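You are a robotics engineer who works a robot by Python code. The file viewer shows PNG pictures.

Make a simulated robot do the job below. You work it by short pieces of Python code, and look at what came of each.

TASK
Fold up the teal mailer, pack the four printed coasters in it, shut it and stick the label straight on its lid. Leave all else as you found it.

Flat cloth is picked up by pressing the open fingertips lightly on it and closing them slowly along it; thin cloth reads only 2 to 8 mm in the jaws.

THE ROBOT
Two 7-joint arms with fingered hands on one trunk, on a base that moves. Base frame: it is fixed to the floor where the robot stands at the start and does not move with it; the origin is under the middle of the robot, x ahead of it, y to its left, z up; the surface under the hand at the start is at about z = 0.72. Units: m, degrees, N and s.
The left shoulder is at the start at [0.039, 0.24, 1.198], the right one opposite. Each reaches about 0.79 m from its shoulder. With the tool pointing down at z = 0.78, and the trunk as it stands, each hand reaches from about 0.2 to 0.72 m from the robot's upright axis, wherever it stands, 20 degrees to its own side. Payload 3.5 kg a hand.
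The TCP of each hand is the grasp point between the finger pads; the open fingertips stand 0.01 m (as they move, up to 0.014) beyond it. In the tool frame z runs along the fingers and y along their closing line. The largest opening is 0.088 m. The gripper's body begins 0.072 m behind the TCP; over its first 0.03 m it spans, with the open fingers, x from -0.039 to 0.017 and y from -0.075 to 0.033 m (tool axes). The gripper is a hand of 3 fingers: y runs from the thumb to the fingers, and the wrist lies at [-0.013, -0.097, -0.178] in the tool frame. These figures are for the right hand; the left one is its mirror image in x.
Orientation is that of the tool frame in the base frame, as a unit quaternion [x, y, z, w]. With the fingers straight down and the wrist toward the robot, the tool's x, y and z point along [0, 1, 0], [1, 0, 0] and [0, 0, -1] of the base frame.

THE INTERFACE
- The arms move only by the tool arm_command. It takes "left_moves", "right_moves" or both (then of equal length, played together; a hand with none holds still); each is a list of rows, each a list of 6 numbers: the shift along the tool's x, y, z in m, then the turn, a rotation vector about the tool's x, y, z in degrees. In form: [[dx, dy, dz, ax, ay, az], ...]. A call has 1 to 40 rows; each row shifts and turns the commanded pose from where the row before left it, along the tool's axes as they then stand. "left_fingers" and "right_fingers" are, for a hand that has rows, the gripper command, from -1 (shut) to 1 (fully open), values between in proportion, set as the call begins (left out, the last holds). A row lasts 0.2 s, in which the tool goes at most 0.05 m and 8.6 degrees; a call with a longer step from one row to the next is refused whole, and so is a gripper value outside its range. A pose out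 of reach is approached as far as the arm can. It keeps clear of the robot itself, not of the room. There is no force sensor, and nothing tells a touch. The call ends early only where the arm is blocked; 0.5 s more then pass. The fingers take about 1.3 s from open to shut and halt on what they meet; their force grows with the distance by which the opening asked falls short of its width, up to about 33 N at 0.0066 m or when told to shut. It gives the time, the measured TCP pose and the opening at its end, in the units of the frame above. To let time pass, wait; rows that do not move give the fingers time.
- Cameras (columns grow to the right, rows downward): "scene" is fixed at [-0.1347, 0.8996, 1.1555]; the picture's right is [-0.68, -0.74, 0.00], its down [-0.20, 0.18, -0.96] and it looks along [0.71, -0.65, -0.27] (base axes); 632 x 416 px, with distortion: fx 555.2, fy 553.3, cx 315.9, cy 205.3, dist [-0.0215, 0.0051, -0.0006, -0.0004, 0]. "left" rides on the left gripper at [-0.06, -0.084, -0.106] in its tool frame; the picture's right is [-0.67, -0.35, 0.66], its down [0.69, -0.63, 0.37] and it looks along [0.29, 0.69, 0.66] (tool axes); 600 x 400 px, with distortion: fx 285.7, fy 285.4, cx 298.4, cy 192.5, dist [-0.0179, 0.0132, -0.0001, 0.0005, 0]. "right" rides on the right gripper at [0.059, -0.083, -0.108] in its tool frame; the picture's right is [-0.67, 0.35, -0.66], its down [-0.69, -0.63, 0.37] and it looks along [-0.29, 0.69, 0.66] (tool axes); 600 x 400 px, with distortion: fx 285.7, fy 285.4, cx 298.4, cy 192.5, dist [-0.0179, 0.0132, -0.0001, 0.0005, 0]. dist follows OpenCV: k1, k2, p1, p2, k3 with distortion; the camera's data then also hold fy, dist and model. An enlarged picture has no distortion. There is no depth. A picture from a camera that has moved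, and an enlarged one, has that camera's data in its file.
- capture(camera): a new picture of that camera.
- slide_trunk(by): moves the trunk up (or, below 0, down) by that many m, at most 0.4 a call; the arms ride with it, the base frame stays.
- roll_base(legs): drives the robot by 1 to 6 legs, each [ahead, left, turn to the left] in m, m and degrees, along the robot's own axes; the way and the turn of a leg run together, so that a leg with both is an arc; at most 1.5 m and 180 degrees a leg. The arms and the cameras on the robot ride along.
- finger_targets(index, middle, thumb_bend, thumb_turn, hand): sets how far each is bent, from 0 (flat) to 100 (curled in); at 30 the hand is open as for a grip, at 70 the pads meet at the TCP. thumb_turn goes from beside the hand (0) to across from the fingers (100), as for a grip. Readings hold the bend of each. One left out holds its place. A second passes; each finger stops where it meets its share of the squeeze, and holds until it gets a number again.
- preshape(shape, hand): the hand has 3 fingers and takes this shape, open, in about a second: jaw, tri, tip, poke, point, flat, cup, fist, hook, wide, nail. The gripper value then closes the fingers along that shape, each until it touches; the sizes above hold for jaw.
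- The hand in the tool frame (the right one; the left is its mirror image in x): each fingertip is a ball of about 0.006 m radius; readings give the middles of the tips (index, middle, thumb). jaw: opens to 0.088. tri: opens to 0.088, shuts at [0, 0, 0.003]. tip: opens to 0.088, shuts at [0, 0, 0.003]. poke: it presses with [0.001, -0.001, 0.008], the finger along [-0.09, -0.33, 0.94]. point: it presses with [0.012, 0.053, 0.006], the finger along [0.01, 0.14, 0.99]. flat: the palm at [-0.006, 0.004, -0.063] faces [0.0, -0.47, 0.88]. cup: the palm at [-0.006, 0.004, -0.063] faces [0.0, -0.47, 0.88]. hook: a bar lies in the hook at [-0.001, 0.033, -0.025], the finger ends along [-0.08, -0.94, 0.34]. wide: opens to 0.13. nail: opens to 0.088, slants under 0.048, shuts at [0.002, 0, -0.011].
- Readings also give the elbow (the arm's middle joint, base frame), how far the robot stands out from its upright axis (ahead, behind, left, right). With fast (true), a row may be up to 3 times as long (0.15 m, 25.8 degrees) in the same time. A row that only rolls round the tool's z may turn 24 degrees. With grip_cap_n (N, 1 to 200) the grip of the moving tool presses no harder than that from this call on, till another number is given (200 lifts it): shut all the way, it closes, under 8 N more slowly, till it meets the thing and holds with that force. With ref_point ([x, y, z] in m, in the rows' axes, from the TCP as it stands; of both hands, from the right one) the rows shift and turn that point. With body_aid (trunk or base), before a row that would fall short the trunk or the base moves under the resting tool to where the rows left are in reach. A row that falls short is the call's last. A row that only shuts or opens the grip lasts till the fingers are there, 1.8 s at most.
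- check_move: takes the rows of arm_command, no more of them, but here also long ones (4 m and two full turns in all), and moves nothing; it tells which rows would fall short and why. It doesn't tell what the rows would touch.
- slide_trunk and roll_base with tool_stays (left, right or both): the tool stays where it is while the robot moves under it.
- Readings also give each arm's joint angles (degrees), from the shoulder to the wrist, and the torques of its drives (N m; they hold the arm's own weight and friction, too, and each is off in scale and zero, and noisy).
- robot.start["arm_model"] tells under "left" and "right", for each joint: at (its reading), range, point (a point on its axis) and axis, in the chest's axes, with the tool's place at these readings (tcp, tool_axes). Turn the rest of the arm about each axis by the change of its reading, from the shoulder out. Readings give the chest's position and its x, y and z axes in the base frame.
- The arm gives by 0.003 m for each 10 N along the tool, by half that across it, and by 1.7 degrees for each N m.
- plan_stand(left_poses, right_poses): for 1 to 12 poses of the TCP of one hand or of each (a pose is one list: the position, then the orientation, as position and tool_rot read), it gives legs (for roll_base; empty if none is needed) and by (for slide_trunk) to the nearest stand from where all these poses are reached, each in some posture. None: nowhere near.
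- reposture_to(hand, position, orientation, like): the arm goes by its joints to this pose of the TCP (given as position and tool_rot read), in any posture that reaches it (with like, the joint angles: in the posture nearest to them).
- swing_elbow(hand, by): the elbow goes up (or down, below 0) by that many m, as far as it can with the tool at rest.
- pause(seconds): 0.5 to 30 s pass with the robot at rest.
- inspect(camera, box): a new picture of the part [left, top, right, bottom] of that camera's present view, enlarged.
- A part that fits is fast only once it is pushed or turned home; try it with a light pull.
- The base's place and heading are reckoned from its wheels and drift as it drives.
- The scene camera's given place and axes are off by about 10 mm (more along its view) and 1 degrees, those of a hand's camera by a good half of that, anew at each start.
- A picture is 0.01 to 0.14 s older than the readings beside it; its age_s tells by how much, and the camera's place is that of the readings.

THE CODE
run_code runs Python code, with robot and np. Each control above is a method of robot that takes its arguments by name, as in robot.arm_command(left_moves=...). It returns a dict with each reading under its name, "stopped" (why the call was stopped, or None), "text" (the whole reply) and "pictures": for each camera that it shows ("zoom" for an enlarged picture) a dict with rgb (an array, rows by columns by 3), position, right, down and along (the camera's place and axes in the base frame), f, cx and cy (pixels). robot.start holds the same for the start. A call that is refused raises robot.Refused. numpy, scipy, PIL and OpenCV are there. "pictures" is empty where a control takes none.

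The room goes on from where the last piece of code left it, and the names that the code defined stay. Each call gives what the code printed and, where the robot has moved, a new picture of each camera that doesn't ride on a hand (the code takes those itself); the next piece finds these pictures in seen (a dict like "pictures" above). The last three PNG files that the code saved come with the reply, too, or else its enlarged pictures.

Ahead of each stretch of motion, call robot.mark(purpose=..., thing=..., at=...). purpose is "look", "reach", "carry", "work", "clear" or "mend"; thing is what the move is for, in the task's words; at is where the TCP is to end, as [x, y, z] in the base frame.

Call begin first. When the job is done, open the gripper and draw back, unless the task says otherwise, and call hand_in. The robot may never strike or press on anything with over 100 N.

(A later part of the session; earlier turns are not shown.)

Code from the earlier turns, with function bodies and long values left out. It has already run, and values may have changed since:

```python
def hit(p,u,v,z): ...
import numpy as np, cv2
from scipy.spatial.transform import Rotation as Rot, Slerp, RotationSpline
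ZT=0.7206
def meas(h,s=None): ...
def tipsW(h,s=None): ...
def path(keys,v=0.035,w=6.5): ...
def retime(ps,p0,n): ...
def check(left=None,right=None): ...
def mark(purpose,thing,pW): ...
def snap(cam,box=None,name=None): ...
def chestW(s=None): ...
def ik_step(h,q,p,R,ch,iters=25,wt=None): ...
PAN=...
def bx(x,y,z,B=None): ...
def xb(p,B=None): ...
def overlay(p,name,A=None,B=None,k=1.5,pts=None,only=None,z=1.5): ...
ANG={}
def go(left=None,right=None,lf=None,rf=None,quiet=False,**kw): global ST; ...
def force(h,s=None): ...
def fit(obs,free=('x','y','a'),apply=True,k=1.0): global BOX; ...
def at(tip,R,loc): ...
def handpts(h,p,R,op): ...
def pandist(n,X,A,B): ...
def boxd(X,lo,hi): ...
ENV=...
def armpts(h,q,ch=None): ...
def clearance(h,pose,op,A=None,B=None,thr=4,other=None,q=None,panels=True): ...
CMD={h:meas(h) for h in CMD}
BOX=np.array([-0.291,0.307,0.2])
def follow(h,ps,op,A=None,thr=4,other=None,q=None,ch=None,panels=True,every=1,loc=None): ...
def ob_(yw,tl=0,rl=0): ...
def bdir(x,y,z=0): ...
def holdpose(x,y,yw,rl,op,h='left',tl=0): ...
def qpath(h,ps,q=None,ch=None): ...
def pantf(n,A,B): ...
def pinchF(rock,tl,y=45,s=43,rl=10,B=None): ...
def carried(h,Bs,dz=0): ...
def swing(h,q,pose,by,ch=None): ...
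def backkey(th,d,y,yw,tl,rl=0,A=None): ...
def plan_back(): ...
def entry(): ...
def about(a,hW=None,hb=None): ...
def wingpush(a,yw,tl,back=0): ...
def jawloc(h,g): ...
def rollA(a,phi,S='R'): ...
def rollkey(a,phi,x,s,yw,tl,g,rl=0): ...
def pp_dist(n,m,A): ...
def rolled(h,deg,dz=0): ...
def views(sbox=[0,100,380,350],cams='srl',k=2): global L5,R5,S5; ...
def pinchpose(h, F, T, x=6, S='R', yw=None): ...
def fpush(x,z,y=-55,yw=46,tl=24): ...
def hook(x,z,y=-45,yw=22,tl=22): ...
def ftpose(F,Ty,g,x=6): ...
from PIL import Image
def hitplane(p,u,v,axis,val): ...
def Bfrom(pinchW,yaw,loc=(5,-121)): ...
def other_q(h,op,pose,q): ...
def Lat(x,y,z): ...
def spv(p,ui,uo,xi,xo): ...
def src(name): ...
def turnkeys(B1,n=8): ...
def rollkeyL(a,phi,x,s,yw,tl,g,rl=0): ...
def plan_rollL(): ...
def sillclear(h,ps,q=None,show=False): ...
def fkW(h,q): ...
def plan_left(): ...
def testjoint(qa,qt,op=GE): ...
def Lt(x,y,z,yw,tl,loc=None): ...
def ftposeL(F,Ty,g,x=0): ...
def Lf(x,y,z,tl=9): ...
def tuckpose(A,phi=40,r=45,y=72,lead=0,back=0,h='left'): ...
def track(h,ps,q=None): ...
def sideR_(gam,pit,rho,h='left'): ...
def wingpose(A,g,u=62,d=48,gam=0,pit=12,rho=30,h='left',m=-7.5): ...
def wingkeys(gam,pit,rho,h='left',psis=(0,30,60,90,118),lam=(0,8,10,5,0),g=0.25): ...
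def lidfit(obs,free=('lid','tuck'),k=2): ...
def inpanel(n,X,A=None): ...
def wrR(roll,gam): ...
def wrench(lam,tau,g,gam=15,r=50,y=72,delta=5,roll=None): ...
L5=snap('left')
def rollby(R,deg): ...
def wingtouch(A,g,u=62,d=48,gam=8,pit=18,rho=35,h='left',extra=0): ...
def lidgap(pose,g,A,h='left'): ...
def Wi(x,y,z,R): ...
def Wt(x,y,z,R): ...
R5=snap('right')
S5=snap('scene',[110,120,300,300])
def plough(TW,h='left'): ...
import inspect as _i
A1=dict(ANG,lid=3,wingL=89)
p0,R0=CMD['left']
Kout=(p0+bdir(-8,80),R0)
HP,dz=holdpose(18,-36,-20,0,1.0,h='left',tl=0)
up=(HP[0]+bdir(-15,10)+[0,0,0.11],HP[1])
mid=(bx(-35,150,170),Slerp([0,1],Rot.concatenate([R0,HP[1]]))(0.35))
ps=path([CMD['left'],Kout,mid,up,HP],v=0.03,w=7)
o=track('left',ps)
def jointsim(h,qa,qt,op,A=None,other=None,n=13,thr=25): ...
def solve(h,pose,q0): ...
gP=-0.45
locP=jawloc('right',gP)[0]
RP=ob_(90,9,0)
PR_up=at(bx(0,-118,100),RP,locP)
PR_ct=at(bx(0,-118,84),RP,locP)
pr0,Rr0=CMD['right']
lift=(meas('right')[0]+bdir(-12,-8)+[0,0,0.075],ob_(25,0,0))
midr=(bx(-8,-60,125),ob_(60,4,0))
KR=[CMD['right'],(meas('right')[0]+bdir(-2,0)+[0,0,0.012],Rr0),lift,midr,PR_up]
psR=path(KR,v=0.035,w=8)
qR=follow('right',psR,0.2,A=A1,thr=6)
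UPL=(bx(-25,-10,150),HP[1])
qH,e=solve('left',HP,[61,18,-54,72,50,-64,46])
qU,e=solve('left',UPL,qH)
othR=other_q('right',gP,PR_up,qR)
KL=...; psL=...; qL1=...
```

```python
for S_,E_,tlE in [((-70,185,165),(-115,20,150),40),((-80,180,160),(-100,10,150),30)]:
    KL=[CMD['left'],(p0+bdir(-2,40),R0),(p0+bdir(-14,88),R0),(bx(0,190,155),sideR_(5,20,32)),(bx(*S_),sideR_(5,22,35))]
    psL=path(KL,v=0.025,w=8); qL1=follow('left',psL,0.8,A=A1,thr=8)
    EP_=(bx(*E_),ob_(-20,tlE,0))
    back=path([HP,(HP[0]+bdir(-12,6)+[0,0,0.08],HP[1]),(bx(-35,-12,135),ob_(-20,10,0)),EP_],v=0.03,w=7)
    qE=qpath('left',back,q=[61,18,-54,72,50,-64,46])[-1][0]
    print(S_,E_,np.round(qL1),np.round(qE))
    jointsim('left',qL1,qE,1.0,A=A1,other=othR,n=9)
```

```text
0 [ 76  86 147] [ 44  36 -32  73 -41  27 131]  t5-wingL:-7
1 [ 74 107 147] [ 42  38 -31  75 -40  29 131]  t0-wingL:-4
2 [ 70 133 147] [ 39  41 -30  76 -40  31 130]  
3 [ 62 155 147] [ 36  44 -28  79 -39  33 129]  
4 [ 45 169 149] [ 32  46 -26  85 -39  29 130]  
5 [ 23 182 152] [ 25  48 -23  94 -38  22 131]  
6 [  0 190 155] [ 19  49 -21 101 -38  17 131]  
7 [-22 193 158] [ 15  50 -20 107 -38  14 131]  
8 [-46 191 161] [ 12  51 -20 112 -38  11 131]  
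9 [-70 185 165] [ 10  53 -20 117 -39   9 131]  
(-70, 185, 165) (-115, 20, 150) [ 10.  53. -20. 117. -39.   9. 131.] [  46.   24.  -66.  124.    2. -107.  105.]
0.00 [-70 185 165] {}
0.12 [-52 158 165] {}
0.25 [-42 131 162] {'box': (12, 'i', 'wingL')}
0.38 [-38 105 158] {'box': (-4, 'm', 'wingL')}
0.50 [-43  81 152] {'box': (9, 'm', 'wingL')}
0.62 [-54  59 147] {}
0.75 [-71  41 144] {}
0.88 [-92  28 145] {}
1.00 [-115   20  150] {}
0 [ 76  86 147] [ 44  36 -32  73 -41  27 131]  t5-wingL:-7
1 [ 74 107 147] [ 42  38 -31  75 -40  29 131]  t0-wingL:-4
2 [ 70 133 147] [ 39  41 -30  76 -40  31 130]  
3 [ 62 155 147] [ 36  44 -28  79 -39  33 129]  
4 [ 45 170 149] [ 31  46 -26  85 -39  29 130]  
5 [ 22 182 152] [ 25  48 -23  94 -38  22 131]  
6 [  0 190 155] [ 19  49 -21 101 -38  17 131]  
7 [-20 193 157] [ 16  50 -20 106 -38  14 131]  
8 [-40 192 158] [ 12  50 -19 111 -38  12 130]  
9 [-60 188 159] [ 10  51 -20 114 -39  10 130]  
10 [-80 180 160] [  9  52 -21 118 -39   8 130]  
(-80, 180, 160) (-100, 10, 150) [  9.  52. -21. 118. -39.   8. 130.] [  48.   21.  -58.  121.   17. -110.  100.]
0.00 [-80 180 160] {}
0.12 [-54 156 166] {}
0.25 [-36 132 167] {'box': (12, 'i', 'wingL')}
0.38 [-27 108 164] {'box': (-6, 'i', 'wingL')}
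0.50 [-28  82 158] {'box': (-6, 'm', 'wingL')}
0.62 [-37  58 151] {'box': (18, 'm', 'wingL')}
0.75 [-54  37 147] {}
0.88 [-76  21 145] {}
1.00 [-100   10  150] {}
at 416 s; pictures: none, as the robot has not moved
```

```python
for S_,E_,tlE in [((-80,180,160),(-130,30,150),45),((-80,185,160),(-125,50,150),55)]:
    KL=[CMD['left'],(p0+bdir(-2,40),R0),(p0+bdir(-14,88),R0),(bx(0,190,155),sideR_(5,20,32)),(bx(*S_),sideR_(5,22,35))]
    psL=path(KL,v=0.03,w=8); qL1=qpath('left',psL)[-1][0]
    EP_=(bx(*E_),ob_(-20,tlE,0))
    back=path([HP,(HP[0]+bdir(-12,6)+[0,0,0.08],HP[1]),(bx(-40,-12,130),ob_(-20,12,0)),EP_],v=0.03,w=7)
    o=qpath('left',back,q=[61,18,-54,72,50,-64,46]); qE=o[-1][0]
    print(S_,E_,np.round(qL1),np.round(qE),np.round(o[-1][2][5],2),len(psL),len(back))
    jointsim('left',qL1,qE,0.2,A=A1,other=othR,n=9,thr=45)
```

```text
(-80, 180, 160) (-130, 30, 150) [  9.  52. -21. 118. -39.   8. 130.] [  44.   25.  -70.  126.   -7. -107.  108.] [-0.54  0.3   0.93] 10 11
0.00 [-80 180 160] {}
0.12 [-66 152 157] {}
0.25 [-58 126 154] {'box': (33, 'm', 'wingL')}
0.38 [-56 101 149] {'box': (29, 'm', 'wingL')}
0.50 [-62  79 145] {'box': (39, 'm', 'wingL')}
0.62 [-73  60 142] {'box': (41, 't', 'front')}
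0.75 [-89  45 141] {}
0.88 [-109   35  143] {}
1.00 [-130   30  150] {}
(-80, 185, 160) (-125, 50, 150) [  8.  52. -20. 118. -39.   9. 130.] [  42.   31.  -75.  125.  -22. -103.  114.] [-0.54  0.32  0.89] 10 13
0.00 [-80 185 160] {}
0.12 [-69 157 151] {}
0.25 [-63 131 144] {'box': (40, 'm', 'wingL')}
0.38 [-62 108 138] {'box': (36, 'm', 'wingL')}
0.50 [-67  88 134] {'box': (32, 't', 'front')}
0.62 [-77  72 133] {'box': (31, 't', 'front')}
0.75 [-90  60 135] {'box': (37, 't', 'front')}
0.88 [-106   53  140] {}
1.00 [-125   50  150] {}
at 416 s; pictures: none, as the robot has not moved
```

```python
S_,E_,tlE=(-80,180,160),(-130,30,150),45
KL=[CMD['left'],(p0+bdir(-2,40),R0),(p0+bdir(-14,88),R0),(bx(0,190,155),sideR_(5,20,32)),(bx(*S_),sideR_(5,22,35))]
psL=path(KL,v=[0.014,0.025,0.03,0.03],w=8); print(len(psL),[np.round(xb(p[0])).astype(int).tolist() for p in psL])
mark('clear','left lid wing of the teal mailer',psL[-1][0])
go(left=psL[:6],lf=0.2)
ANG.update(wingL=89,lid=3)
views()
```

```text
11 [[76, 77, 147], [75, 91, 147], [74, 107, 147], [70, 132, 147], [62, 155, 147], [46, 169, 149], [24, 182, 152], [0, 190, 155], [-25, 192, 157], [-51, 188, 159], [-80, 180, 160]]
left W [-0.204   0.4314  0.8699] err mm [-0.5 -0.2  0.6] rot [ 0.3 -0.1 -0.1] gap 0.0539 bend [46.0, 46.0, 45.0, 99.0] q [ 31  46 -25  86 -41  28 132] elbow [-0.58  0.7   0.9 ]
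right W [-0.2032  0.2965  0.7316] err mm [ 4.1  1.4 13. ] rot [ 0.5 -1.8 -0.1] gap 0.0762 bend [31.0, 31.0, 38.0, 97.0] q [ 61  18 -54  72  50 -64  46] elbow [-0.46  0.    0.93]
at 419 s; pictures: scene, o1.png, o2.png, o3.png
```

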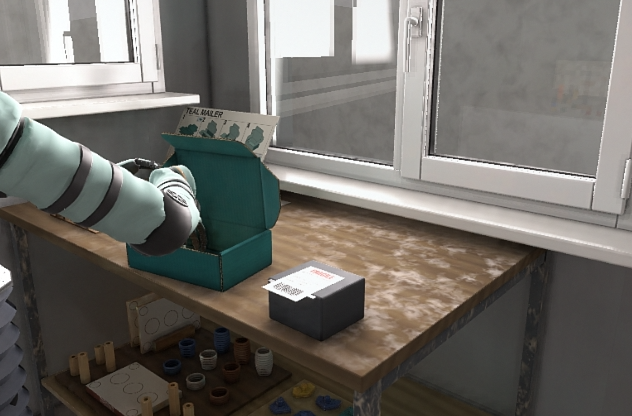

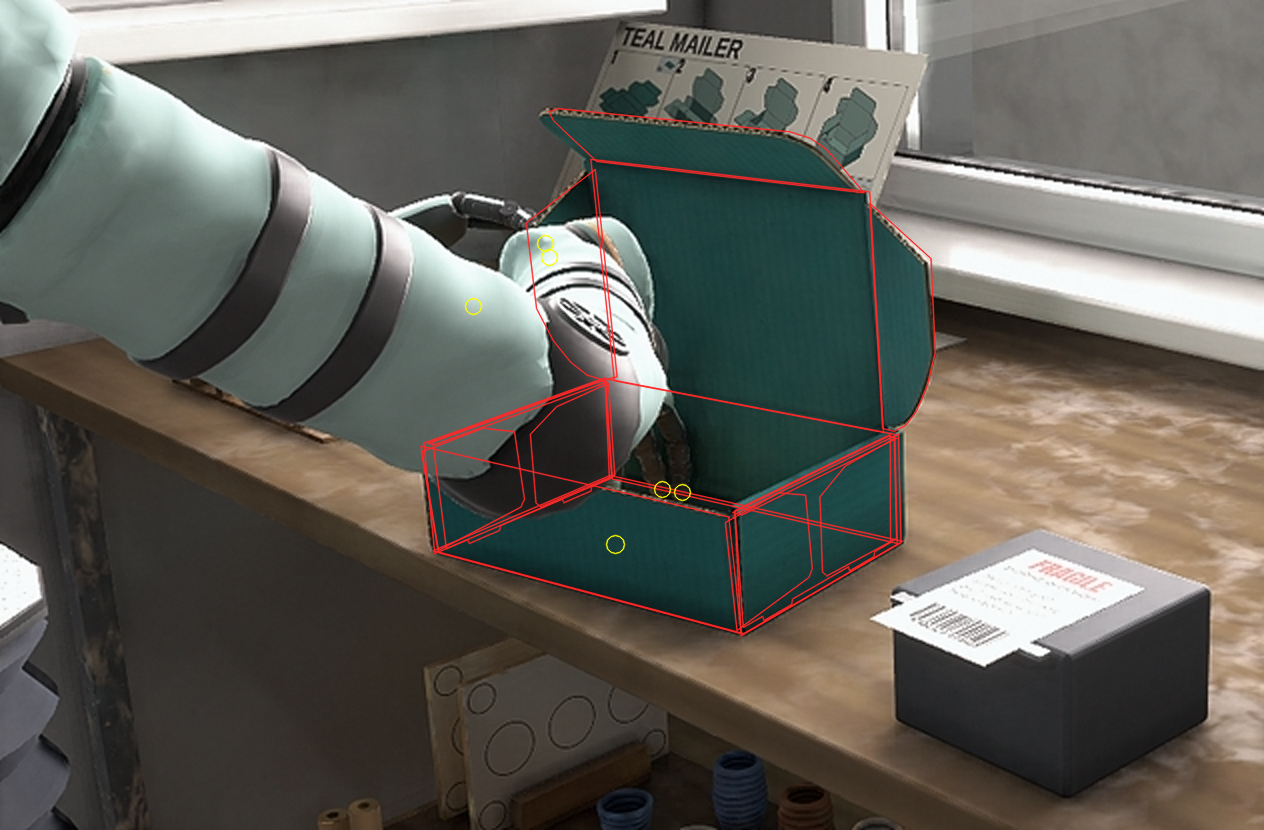

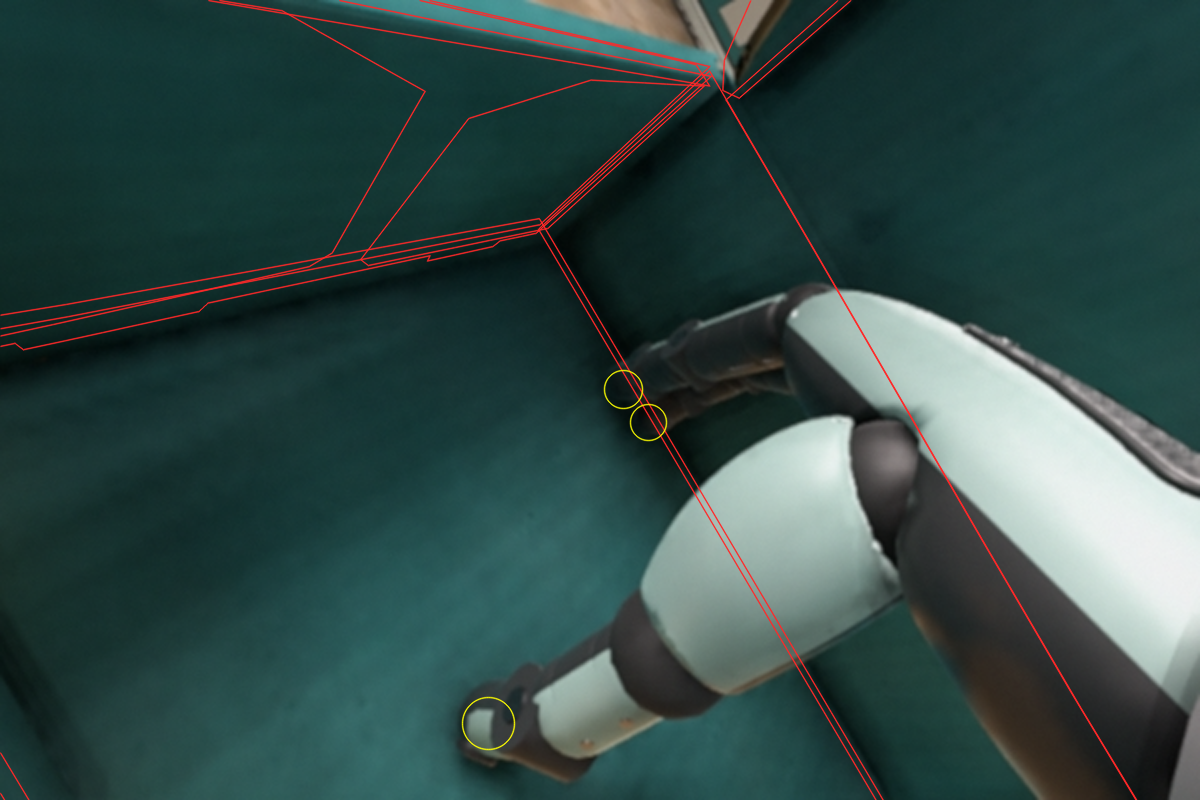

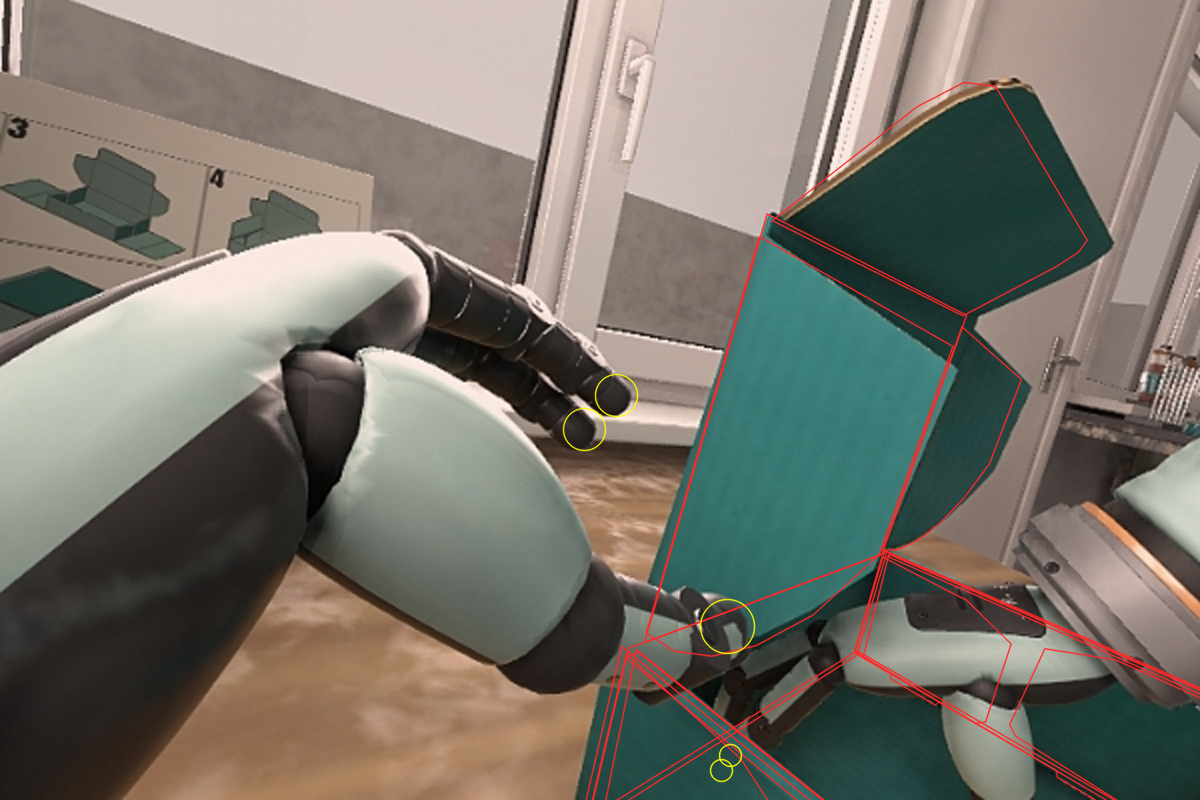

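```python
z=snap('scene',[140,120,230,190]); overlay(z,'o1.png',k=1.5)
A,B=fit([(L5,'wingL',(279,176,1.5),(957,370)),(L5,'lid',(307,111.5,1.5),(772,214)),(S5,'lid',(307,-111.5,1.5),(864,193))],free=('lid','wingL'),k=2,apply=False)
overlay(R5,'o2.png',A=dict(A,wingL=100),k=2)
```

```text
{'lid': 4.7, 'wingL': 85.1} res mm [[1.0, -4.0], [2.5, 0.2], [0.4, 0.2]]
at 421 s; pictures: o1.png, o2.png
```

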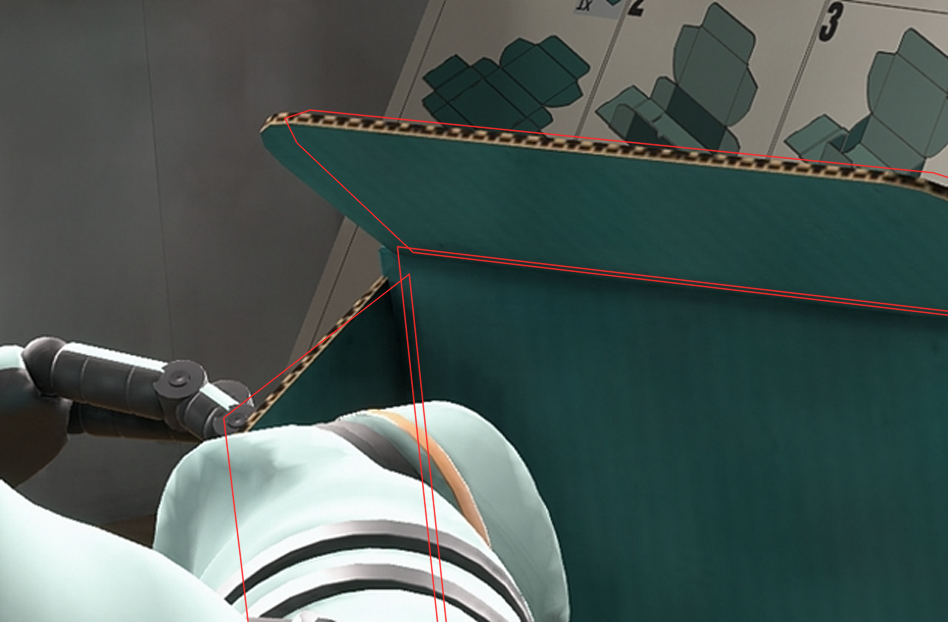

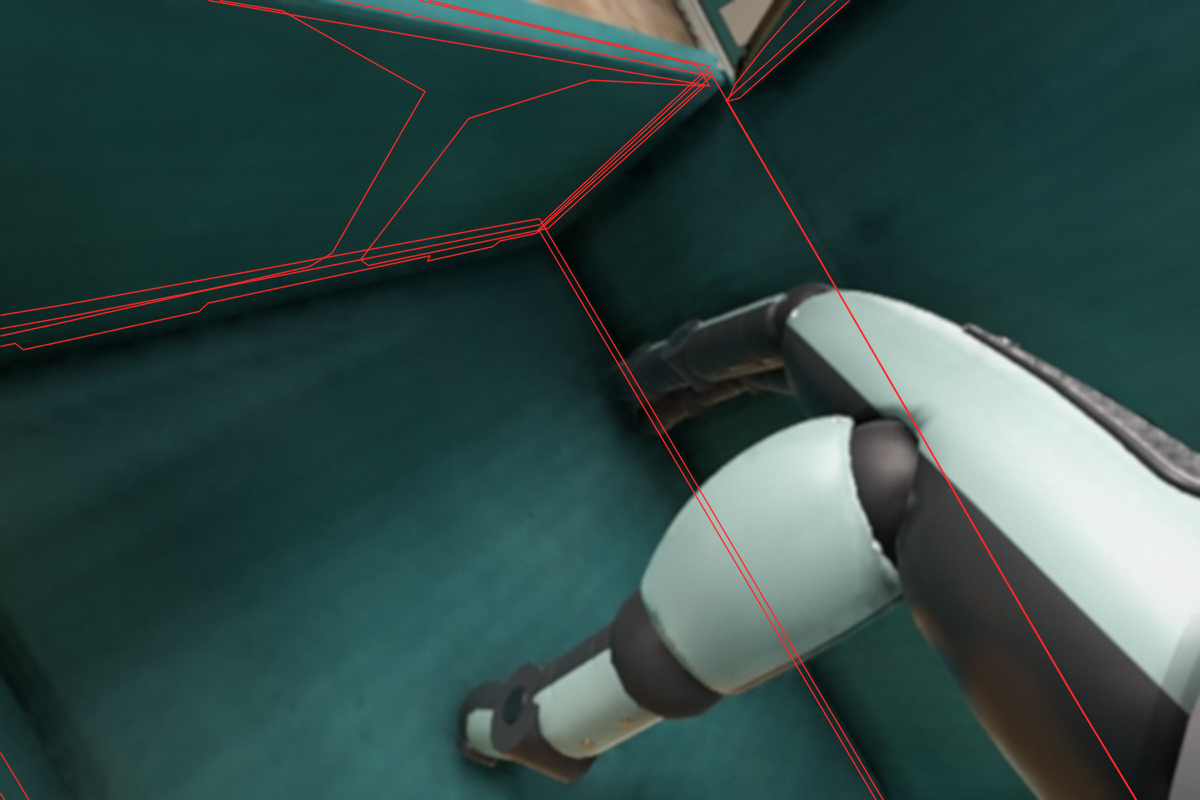

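```python
ANG.update(lid=4.5,wingL=97); A1=dict(ANG)
KR=[CMD['right'],(meas('right')[0]+bdir(-3,0)+[0,0,0.014],Rr0),lift,midr,PR_up]
psR=path(KR,v=0.035,w=8)
qR=follow('right',psR,0.5,A=A1,thr=8,every=2)
rest=psL[6:]
psl=retime(rest,CMD['left'],9)
mark('reach','right inner wall of the teal mailer',PR_up[0])
go(left=psl,right=psR,rf=gP)
views()
```

```text
0 [15 37 25] [ 63  18 -54  72  54 -67  47]  m11-back:8
2 [ 5 28 86] [ 65  24 -51  83  63 -76  47]  
4 [  0   0 109] [ 66  30 -48  85  75 -74  30]  
6 [ -6 -41 123] [ 65  36 -44  83  93 -72   2]  
8 [ -9 -78 123] [ 64  38 -40  75 111 -80 -22]  
10 [  -5 -117  111] [ 67  35 -38  57 127 -95 -44]  
11 [  -2 -136  100] [  71   31  -37   41  134 -105  -55]  
left W [-0.3294  0.4163  0.8795] err mm [-0.7 -0.  -1.1] rot [0.  0.2 0.1] gap 0.0534 bend [46.0, 46.0, 46.0, 99.0] q [  8  52 -21 119 -39   6 131] elbow [-0.69  0.74  0.9 ]
right W [-0.186   0.1211  0.8213] err mm [ 1.8 -1.5  0.7] rot [-0.5  0.1 -0.1] gap 0.0226 bend [60.0, 59.0, 60.0, 100.0] q [  70   32  -36   44  133 -106  -53] elbow [-0.43 -0.05  1.  ]
at 425 s; pictures: scene, o1.png, o2.png, o3.png
```

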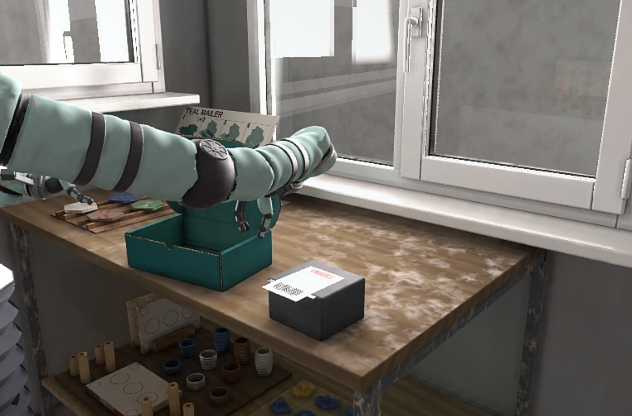

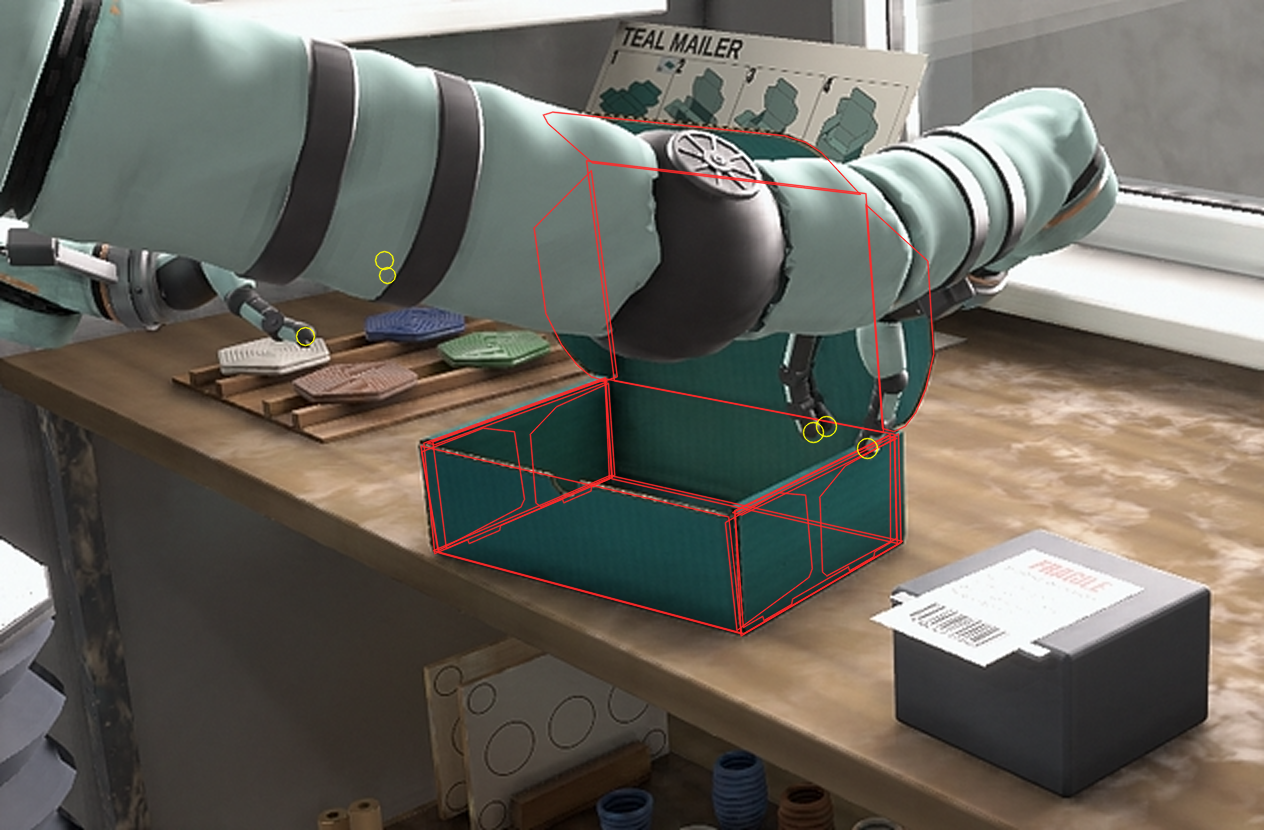

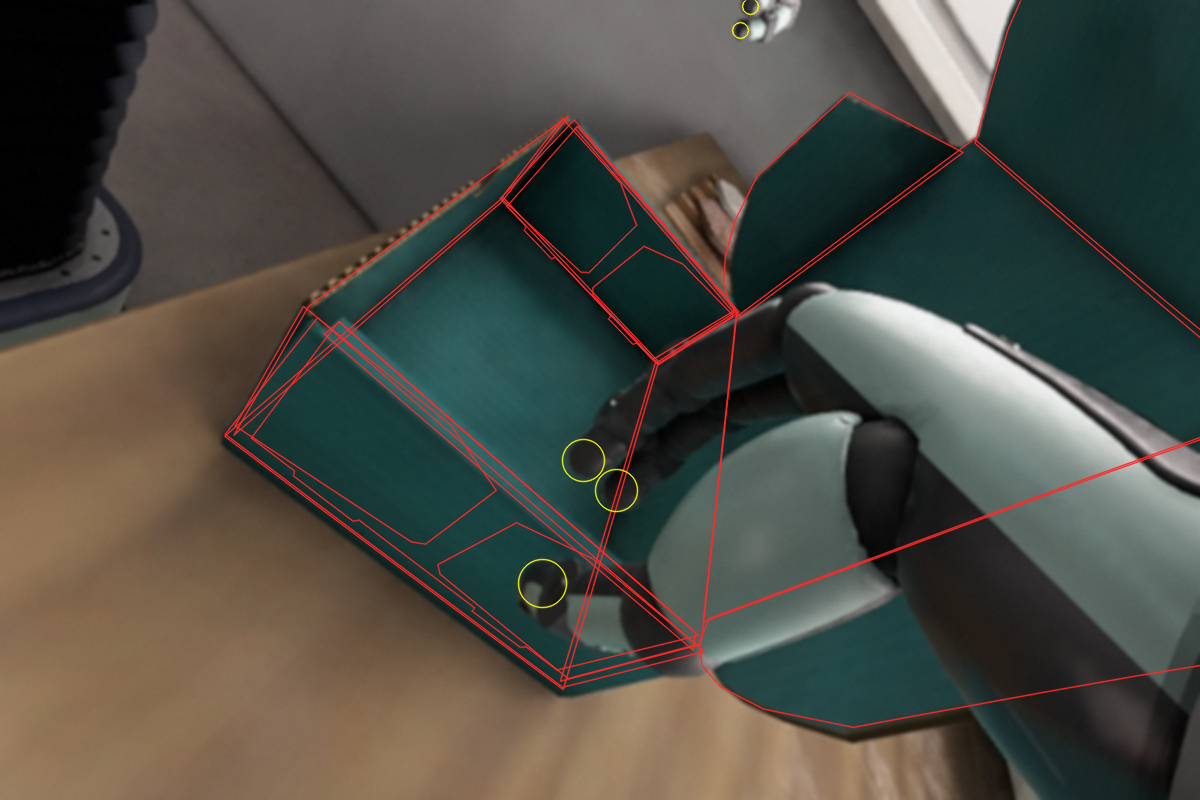

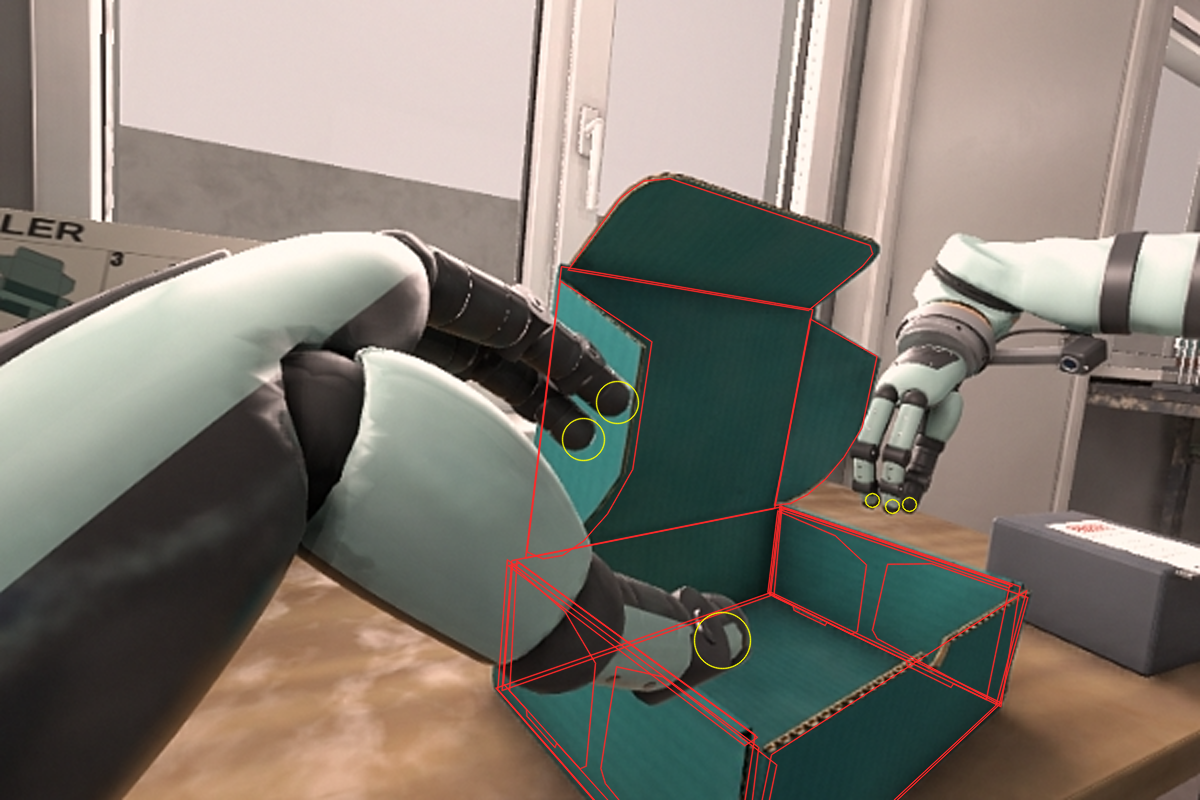

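```python
T0=snap('left',[380,280,500,360]); Image.fromarray(T0['rgb']).resize((1200,800),Image.BICUBIC).save('o1.png')
SC=snap('scene',[45,185,185,235]); Image.fromarray(SC['rgb']).resize((SC['rgb'].shape[1]*2,SC['rgb'].shape[0]*2),Image.BICUBIC).save('o2.png'); print(SC['rgb'].shape)
print(np.round(xb(tipsW('right')),1))
Image.fromarray(cv2.resize(R5['rgb'],None,fx=2,fy=2,interpolation=cv2.INTER_CUBIC)).save('o3.png')
```

```text
(415, 632, 3)
[[  -5.3 -120.1   99.8]
 [   8.1 -120.2   99.9]
 [  -1.1 -155.8   95.2]]
at 425 s; pictures: o1.png, o2.png, o3.png
```

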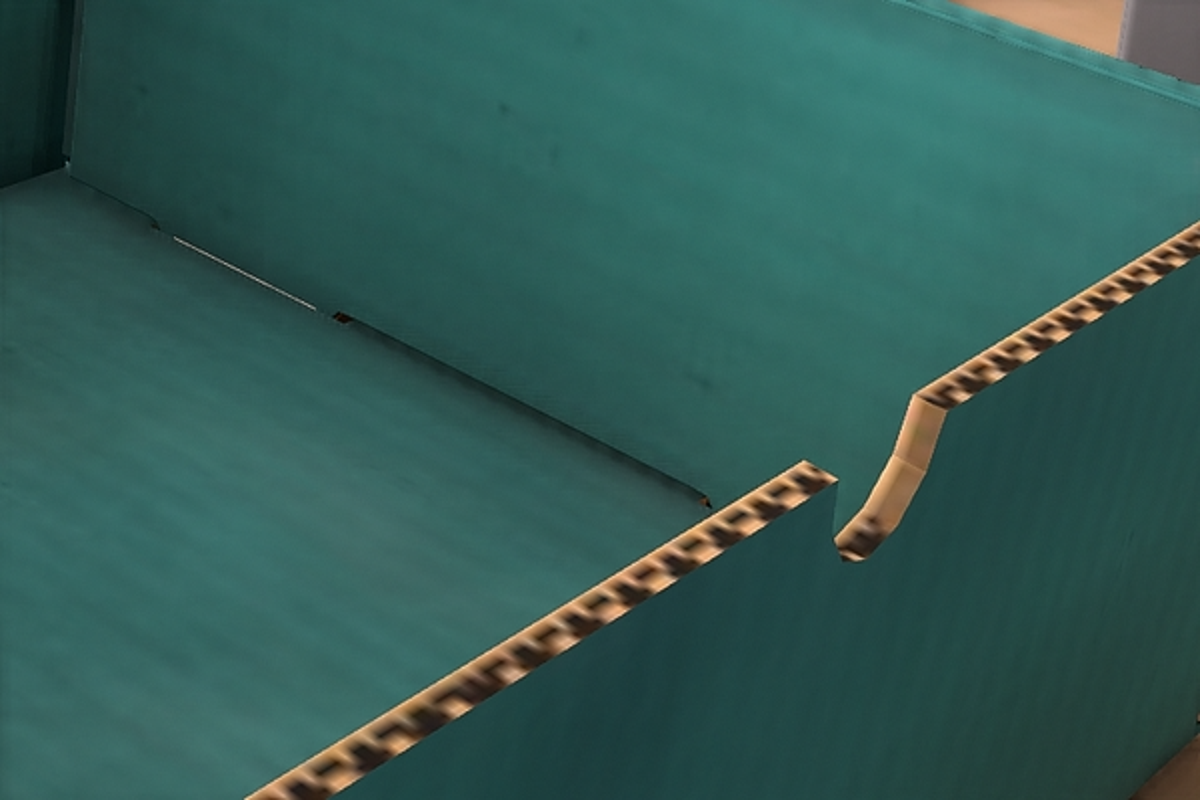

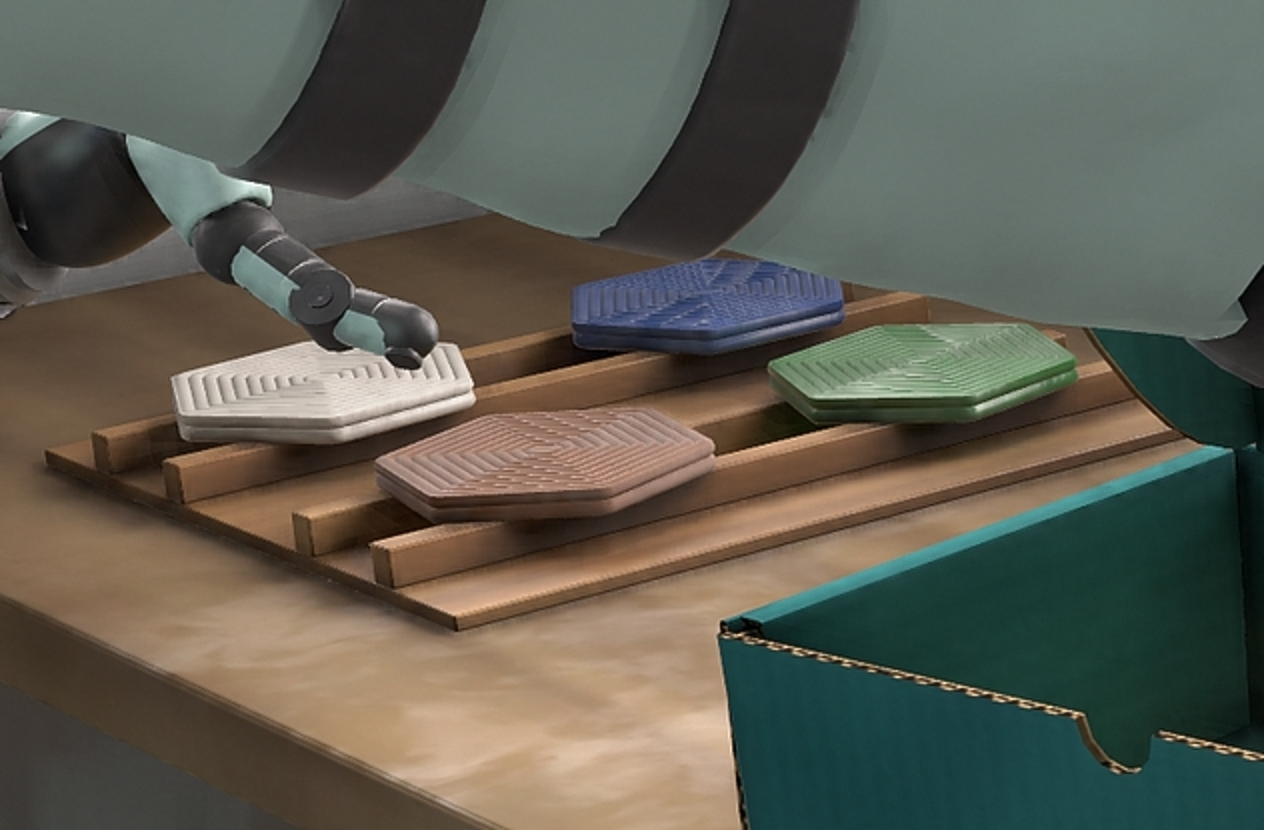

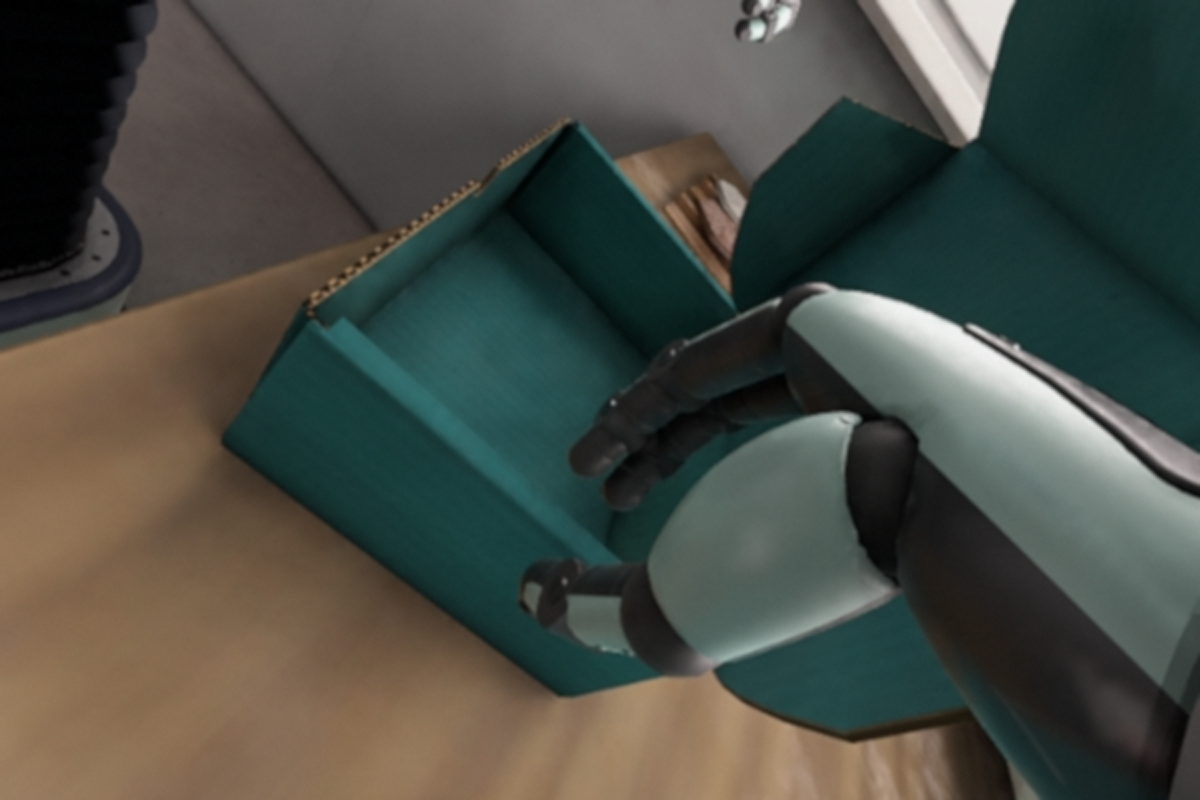

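```python
for u,v in [(344,318),(480,435),(620,560),(327,330),(460,445),(585,555)]:
    print((u,v),np.round(xb(hit(R5,(u+0.5)/2-0.5,(v+0.5)/2-0.5,ZT+0.0765)),1))
print(force('right'))
```

```text
(344, 318) [ -75.4 -117.4   76.5]
(480, 435) [ -27.  -116.6   76.5]
(620, 560) [  33.9 -117.3   76.5]
(327, 330) [ -75.8 -124.3   76.5]
(460, 445) [ -30.3 -124.3   76.5]
(585, 555) [  20.5 -125.1   76.5]
(array([-1.7,  0. ,  1.2]), array([-0.53,  0.64, -0.23, -0.6 ,  0.28,  0.17,  0.15]))
at 425 s; pictures: none, as the robot has not moved
```

```python
yP=-117.5
KP=[CMD['right']]+[at(bx(0,yP,z),RP,locP) for z in (88,82,68)]
psP=path(KP,v=[0.007,0.004,0.0035]); print(len(psP))
mark('work','right inner wall of the teal mailer',KP[-1][0])
go(right=psP)
print(np.round(xb(tipsW('right')),1),force('right')[0])
T1=snap('left',[380,280,500,360]); Image.fromarray(T1['rgb']).resize((1200,800),Image.BICUBIC).save('o1.png')
R5=snap('right'); Image.fromarray(cv2.resize(R5['rgb'],None,fx=2,fy=2,interpolation=cv2.INTER_CUBIC)).save('o2.png')
T2=snap('left',[400,220,520,300]); Image.fromarray(T2['rgb']).resize((1200,800),Image.BICUBIC).save('o3.png')
```

```text
8
left W [-0.3288  0.4178  0.8806] err mm [-0.1  1.5  0. ] rot [-0.  0.  0.] gap 0.0534 bend [46.0, 46.0, 46.0, 99.0] q [  8  52 -21 119 -39   6 131] elbow [-0.69  0.74  0.91]
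right W [-0.1872  0.1242  0.8001] err mm [ 0.8  1.1 11.5] rot [ 0.6 -0.4 -0.3] gap 0.0235 bend [59.0, 63.0, 60.0, 100.0] q [  70   30  -35   39  132 -104  -59] elbow [-0.43 -0.04  0.99]
[[  -6.  -116.6   78.6]
 [   7.6 -119.    80.5]
 [  -1.5 -152.5   73.7]] [-0.7  2.2 26. ]
at 427 s; pictures: scene, o1.png, o2.png, o3.png
```

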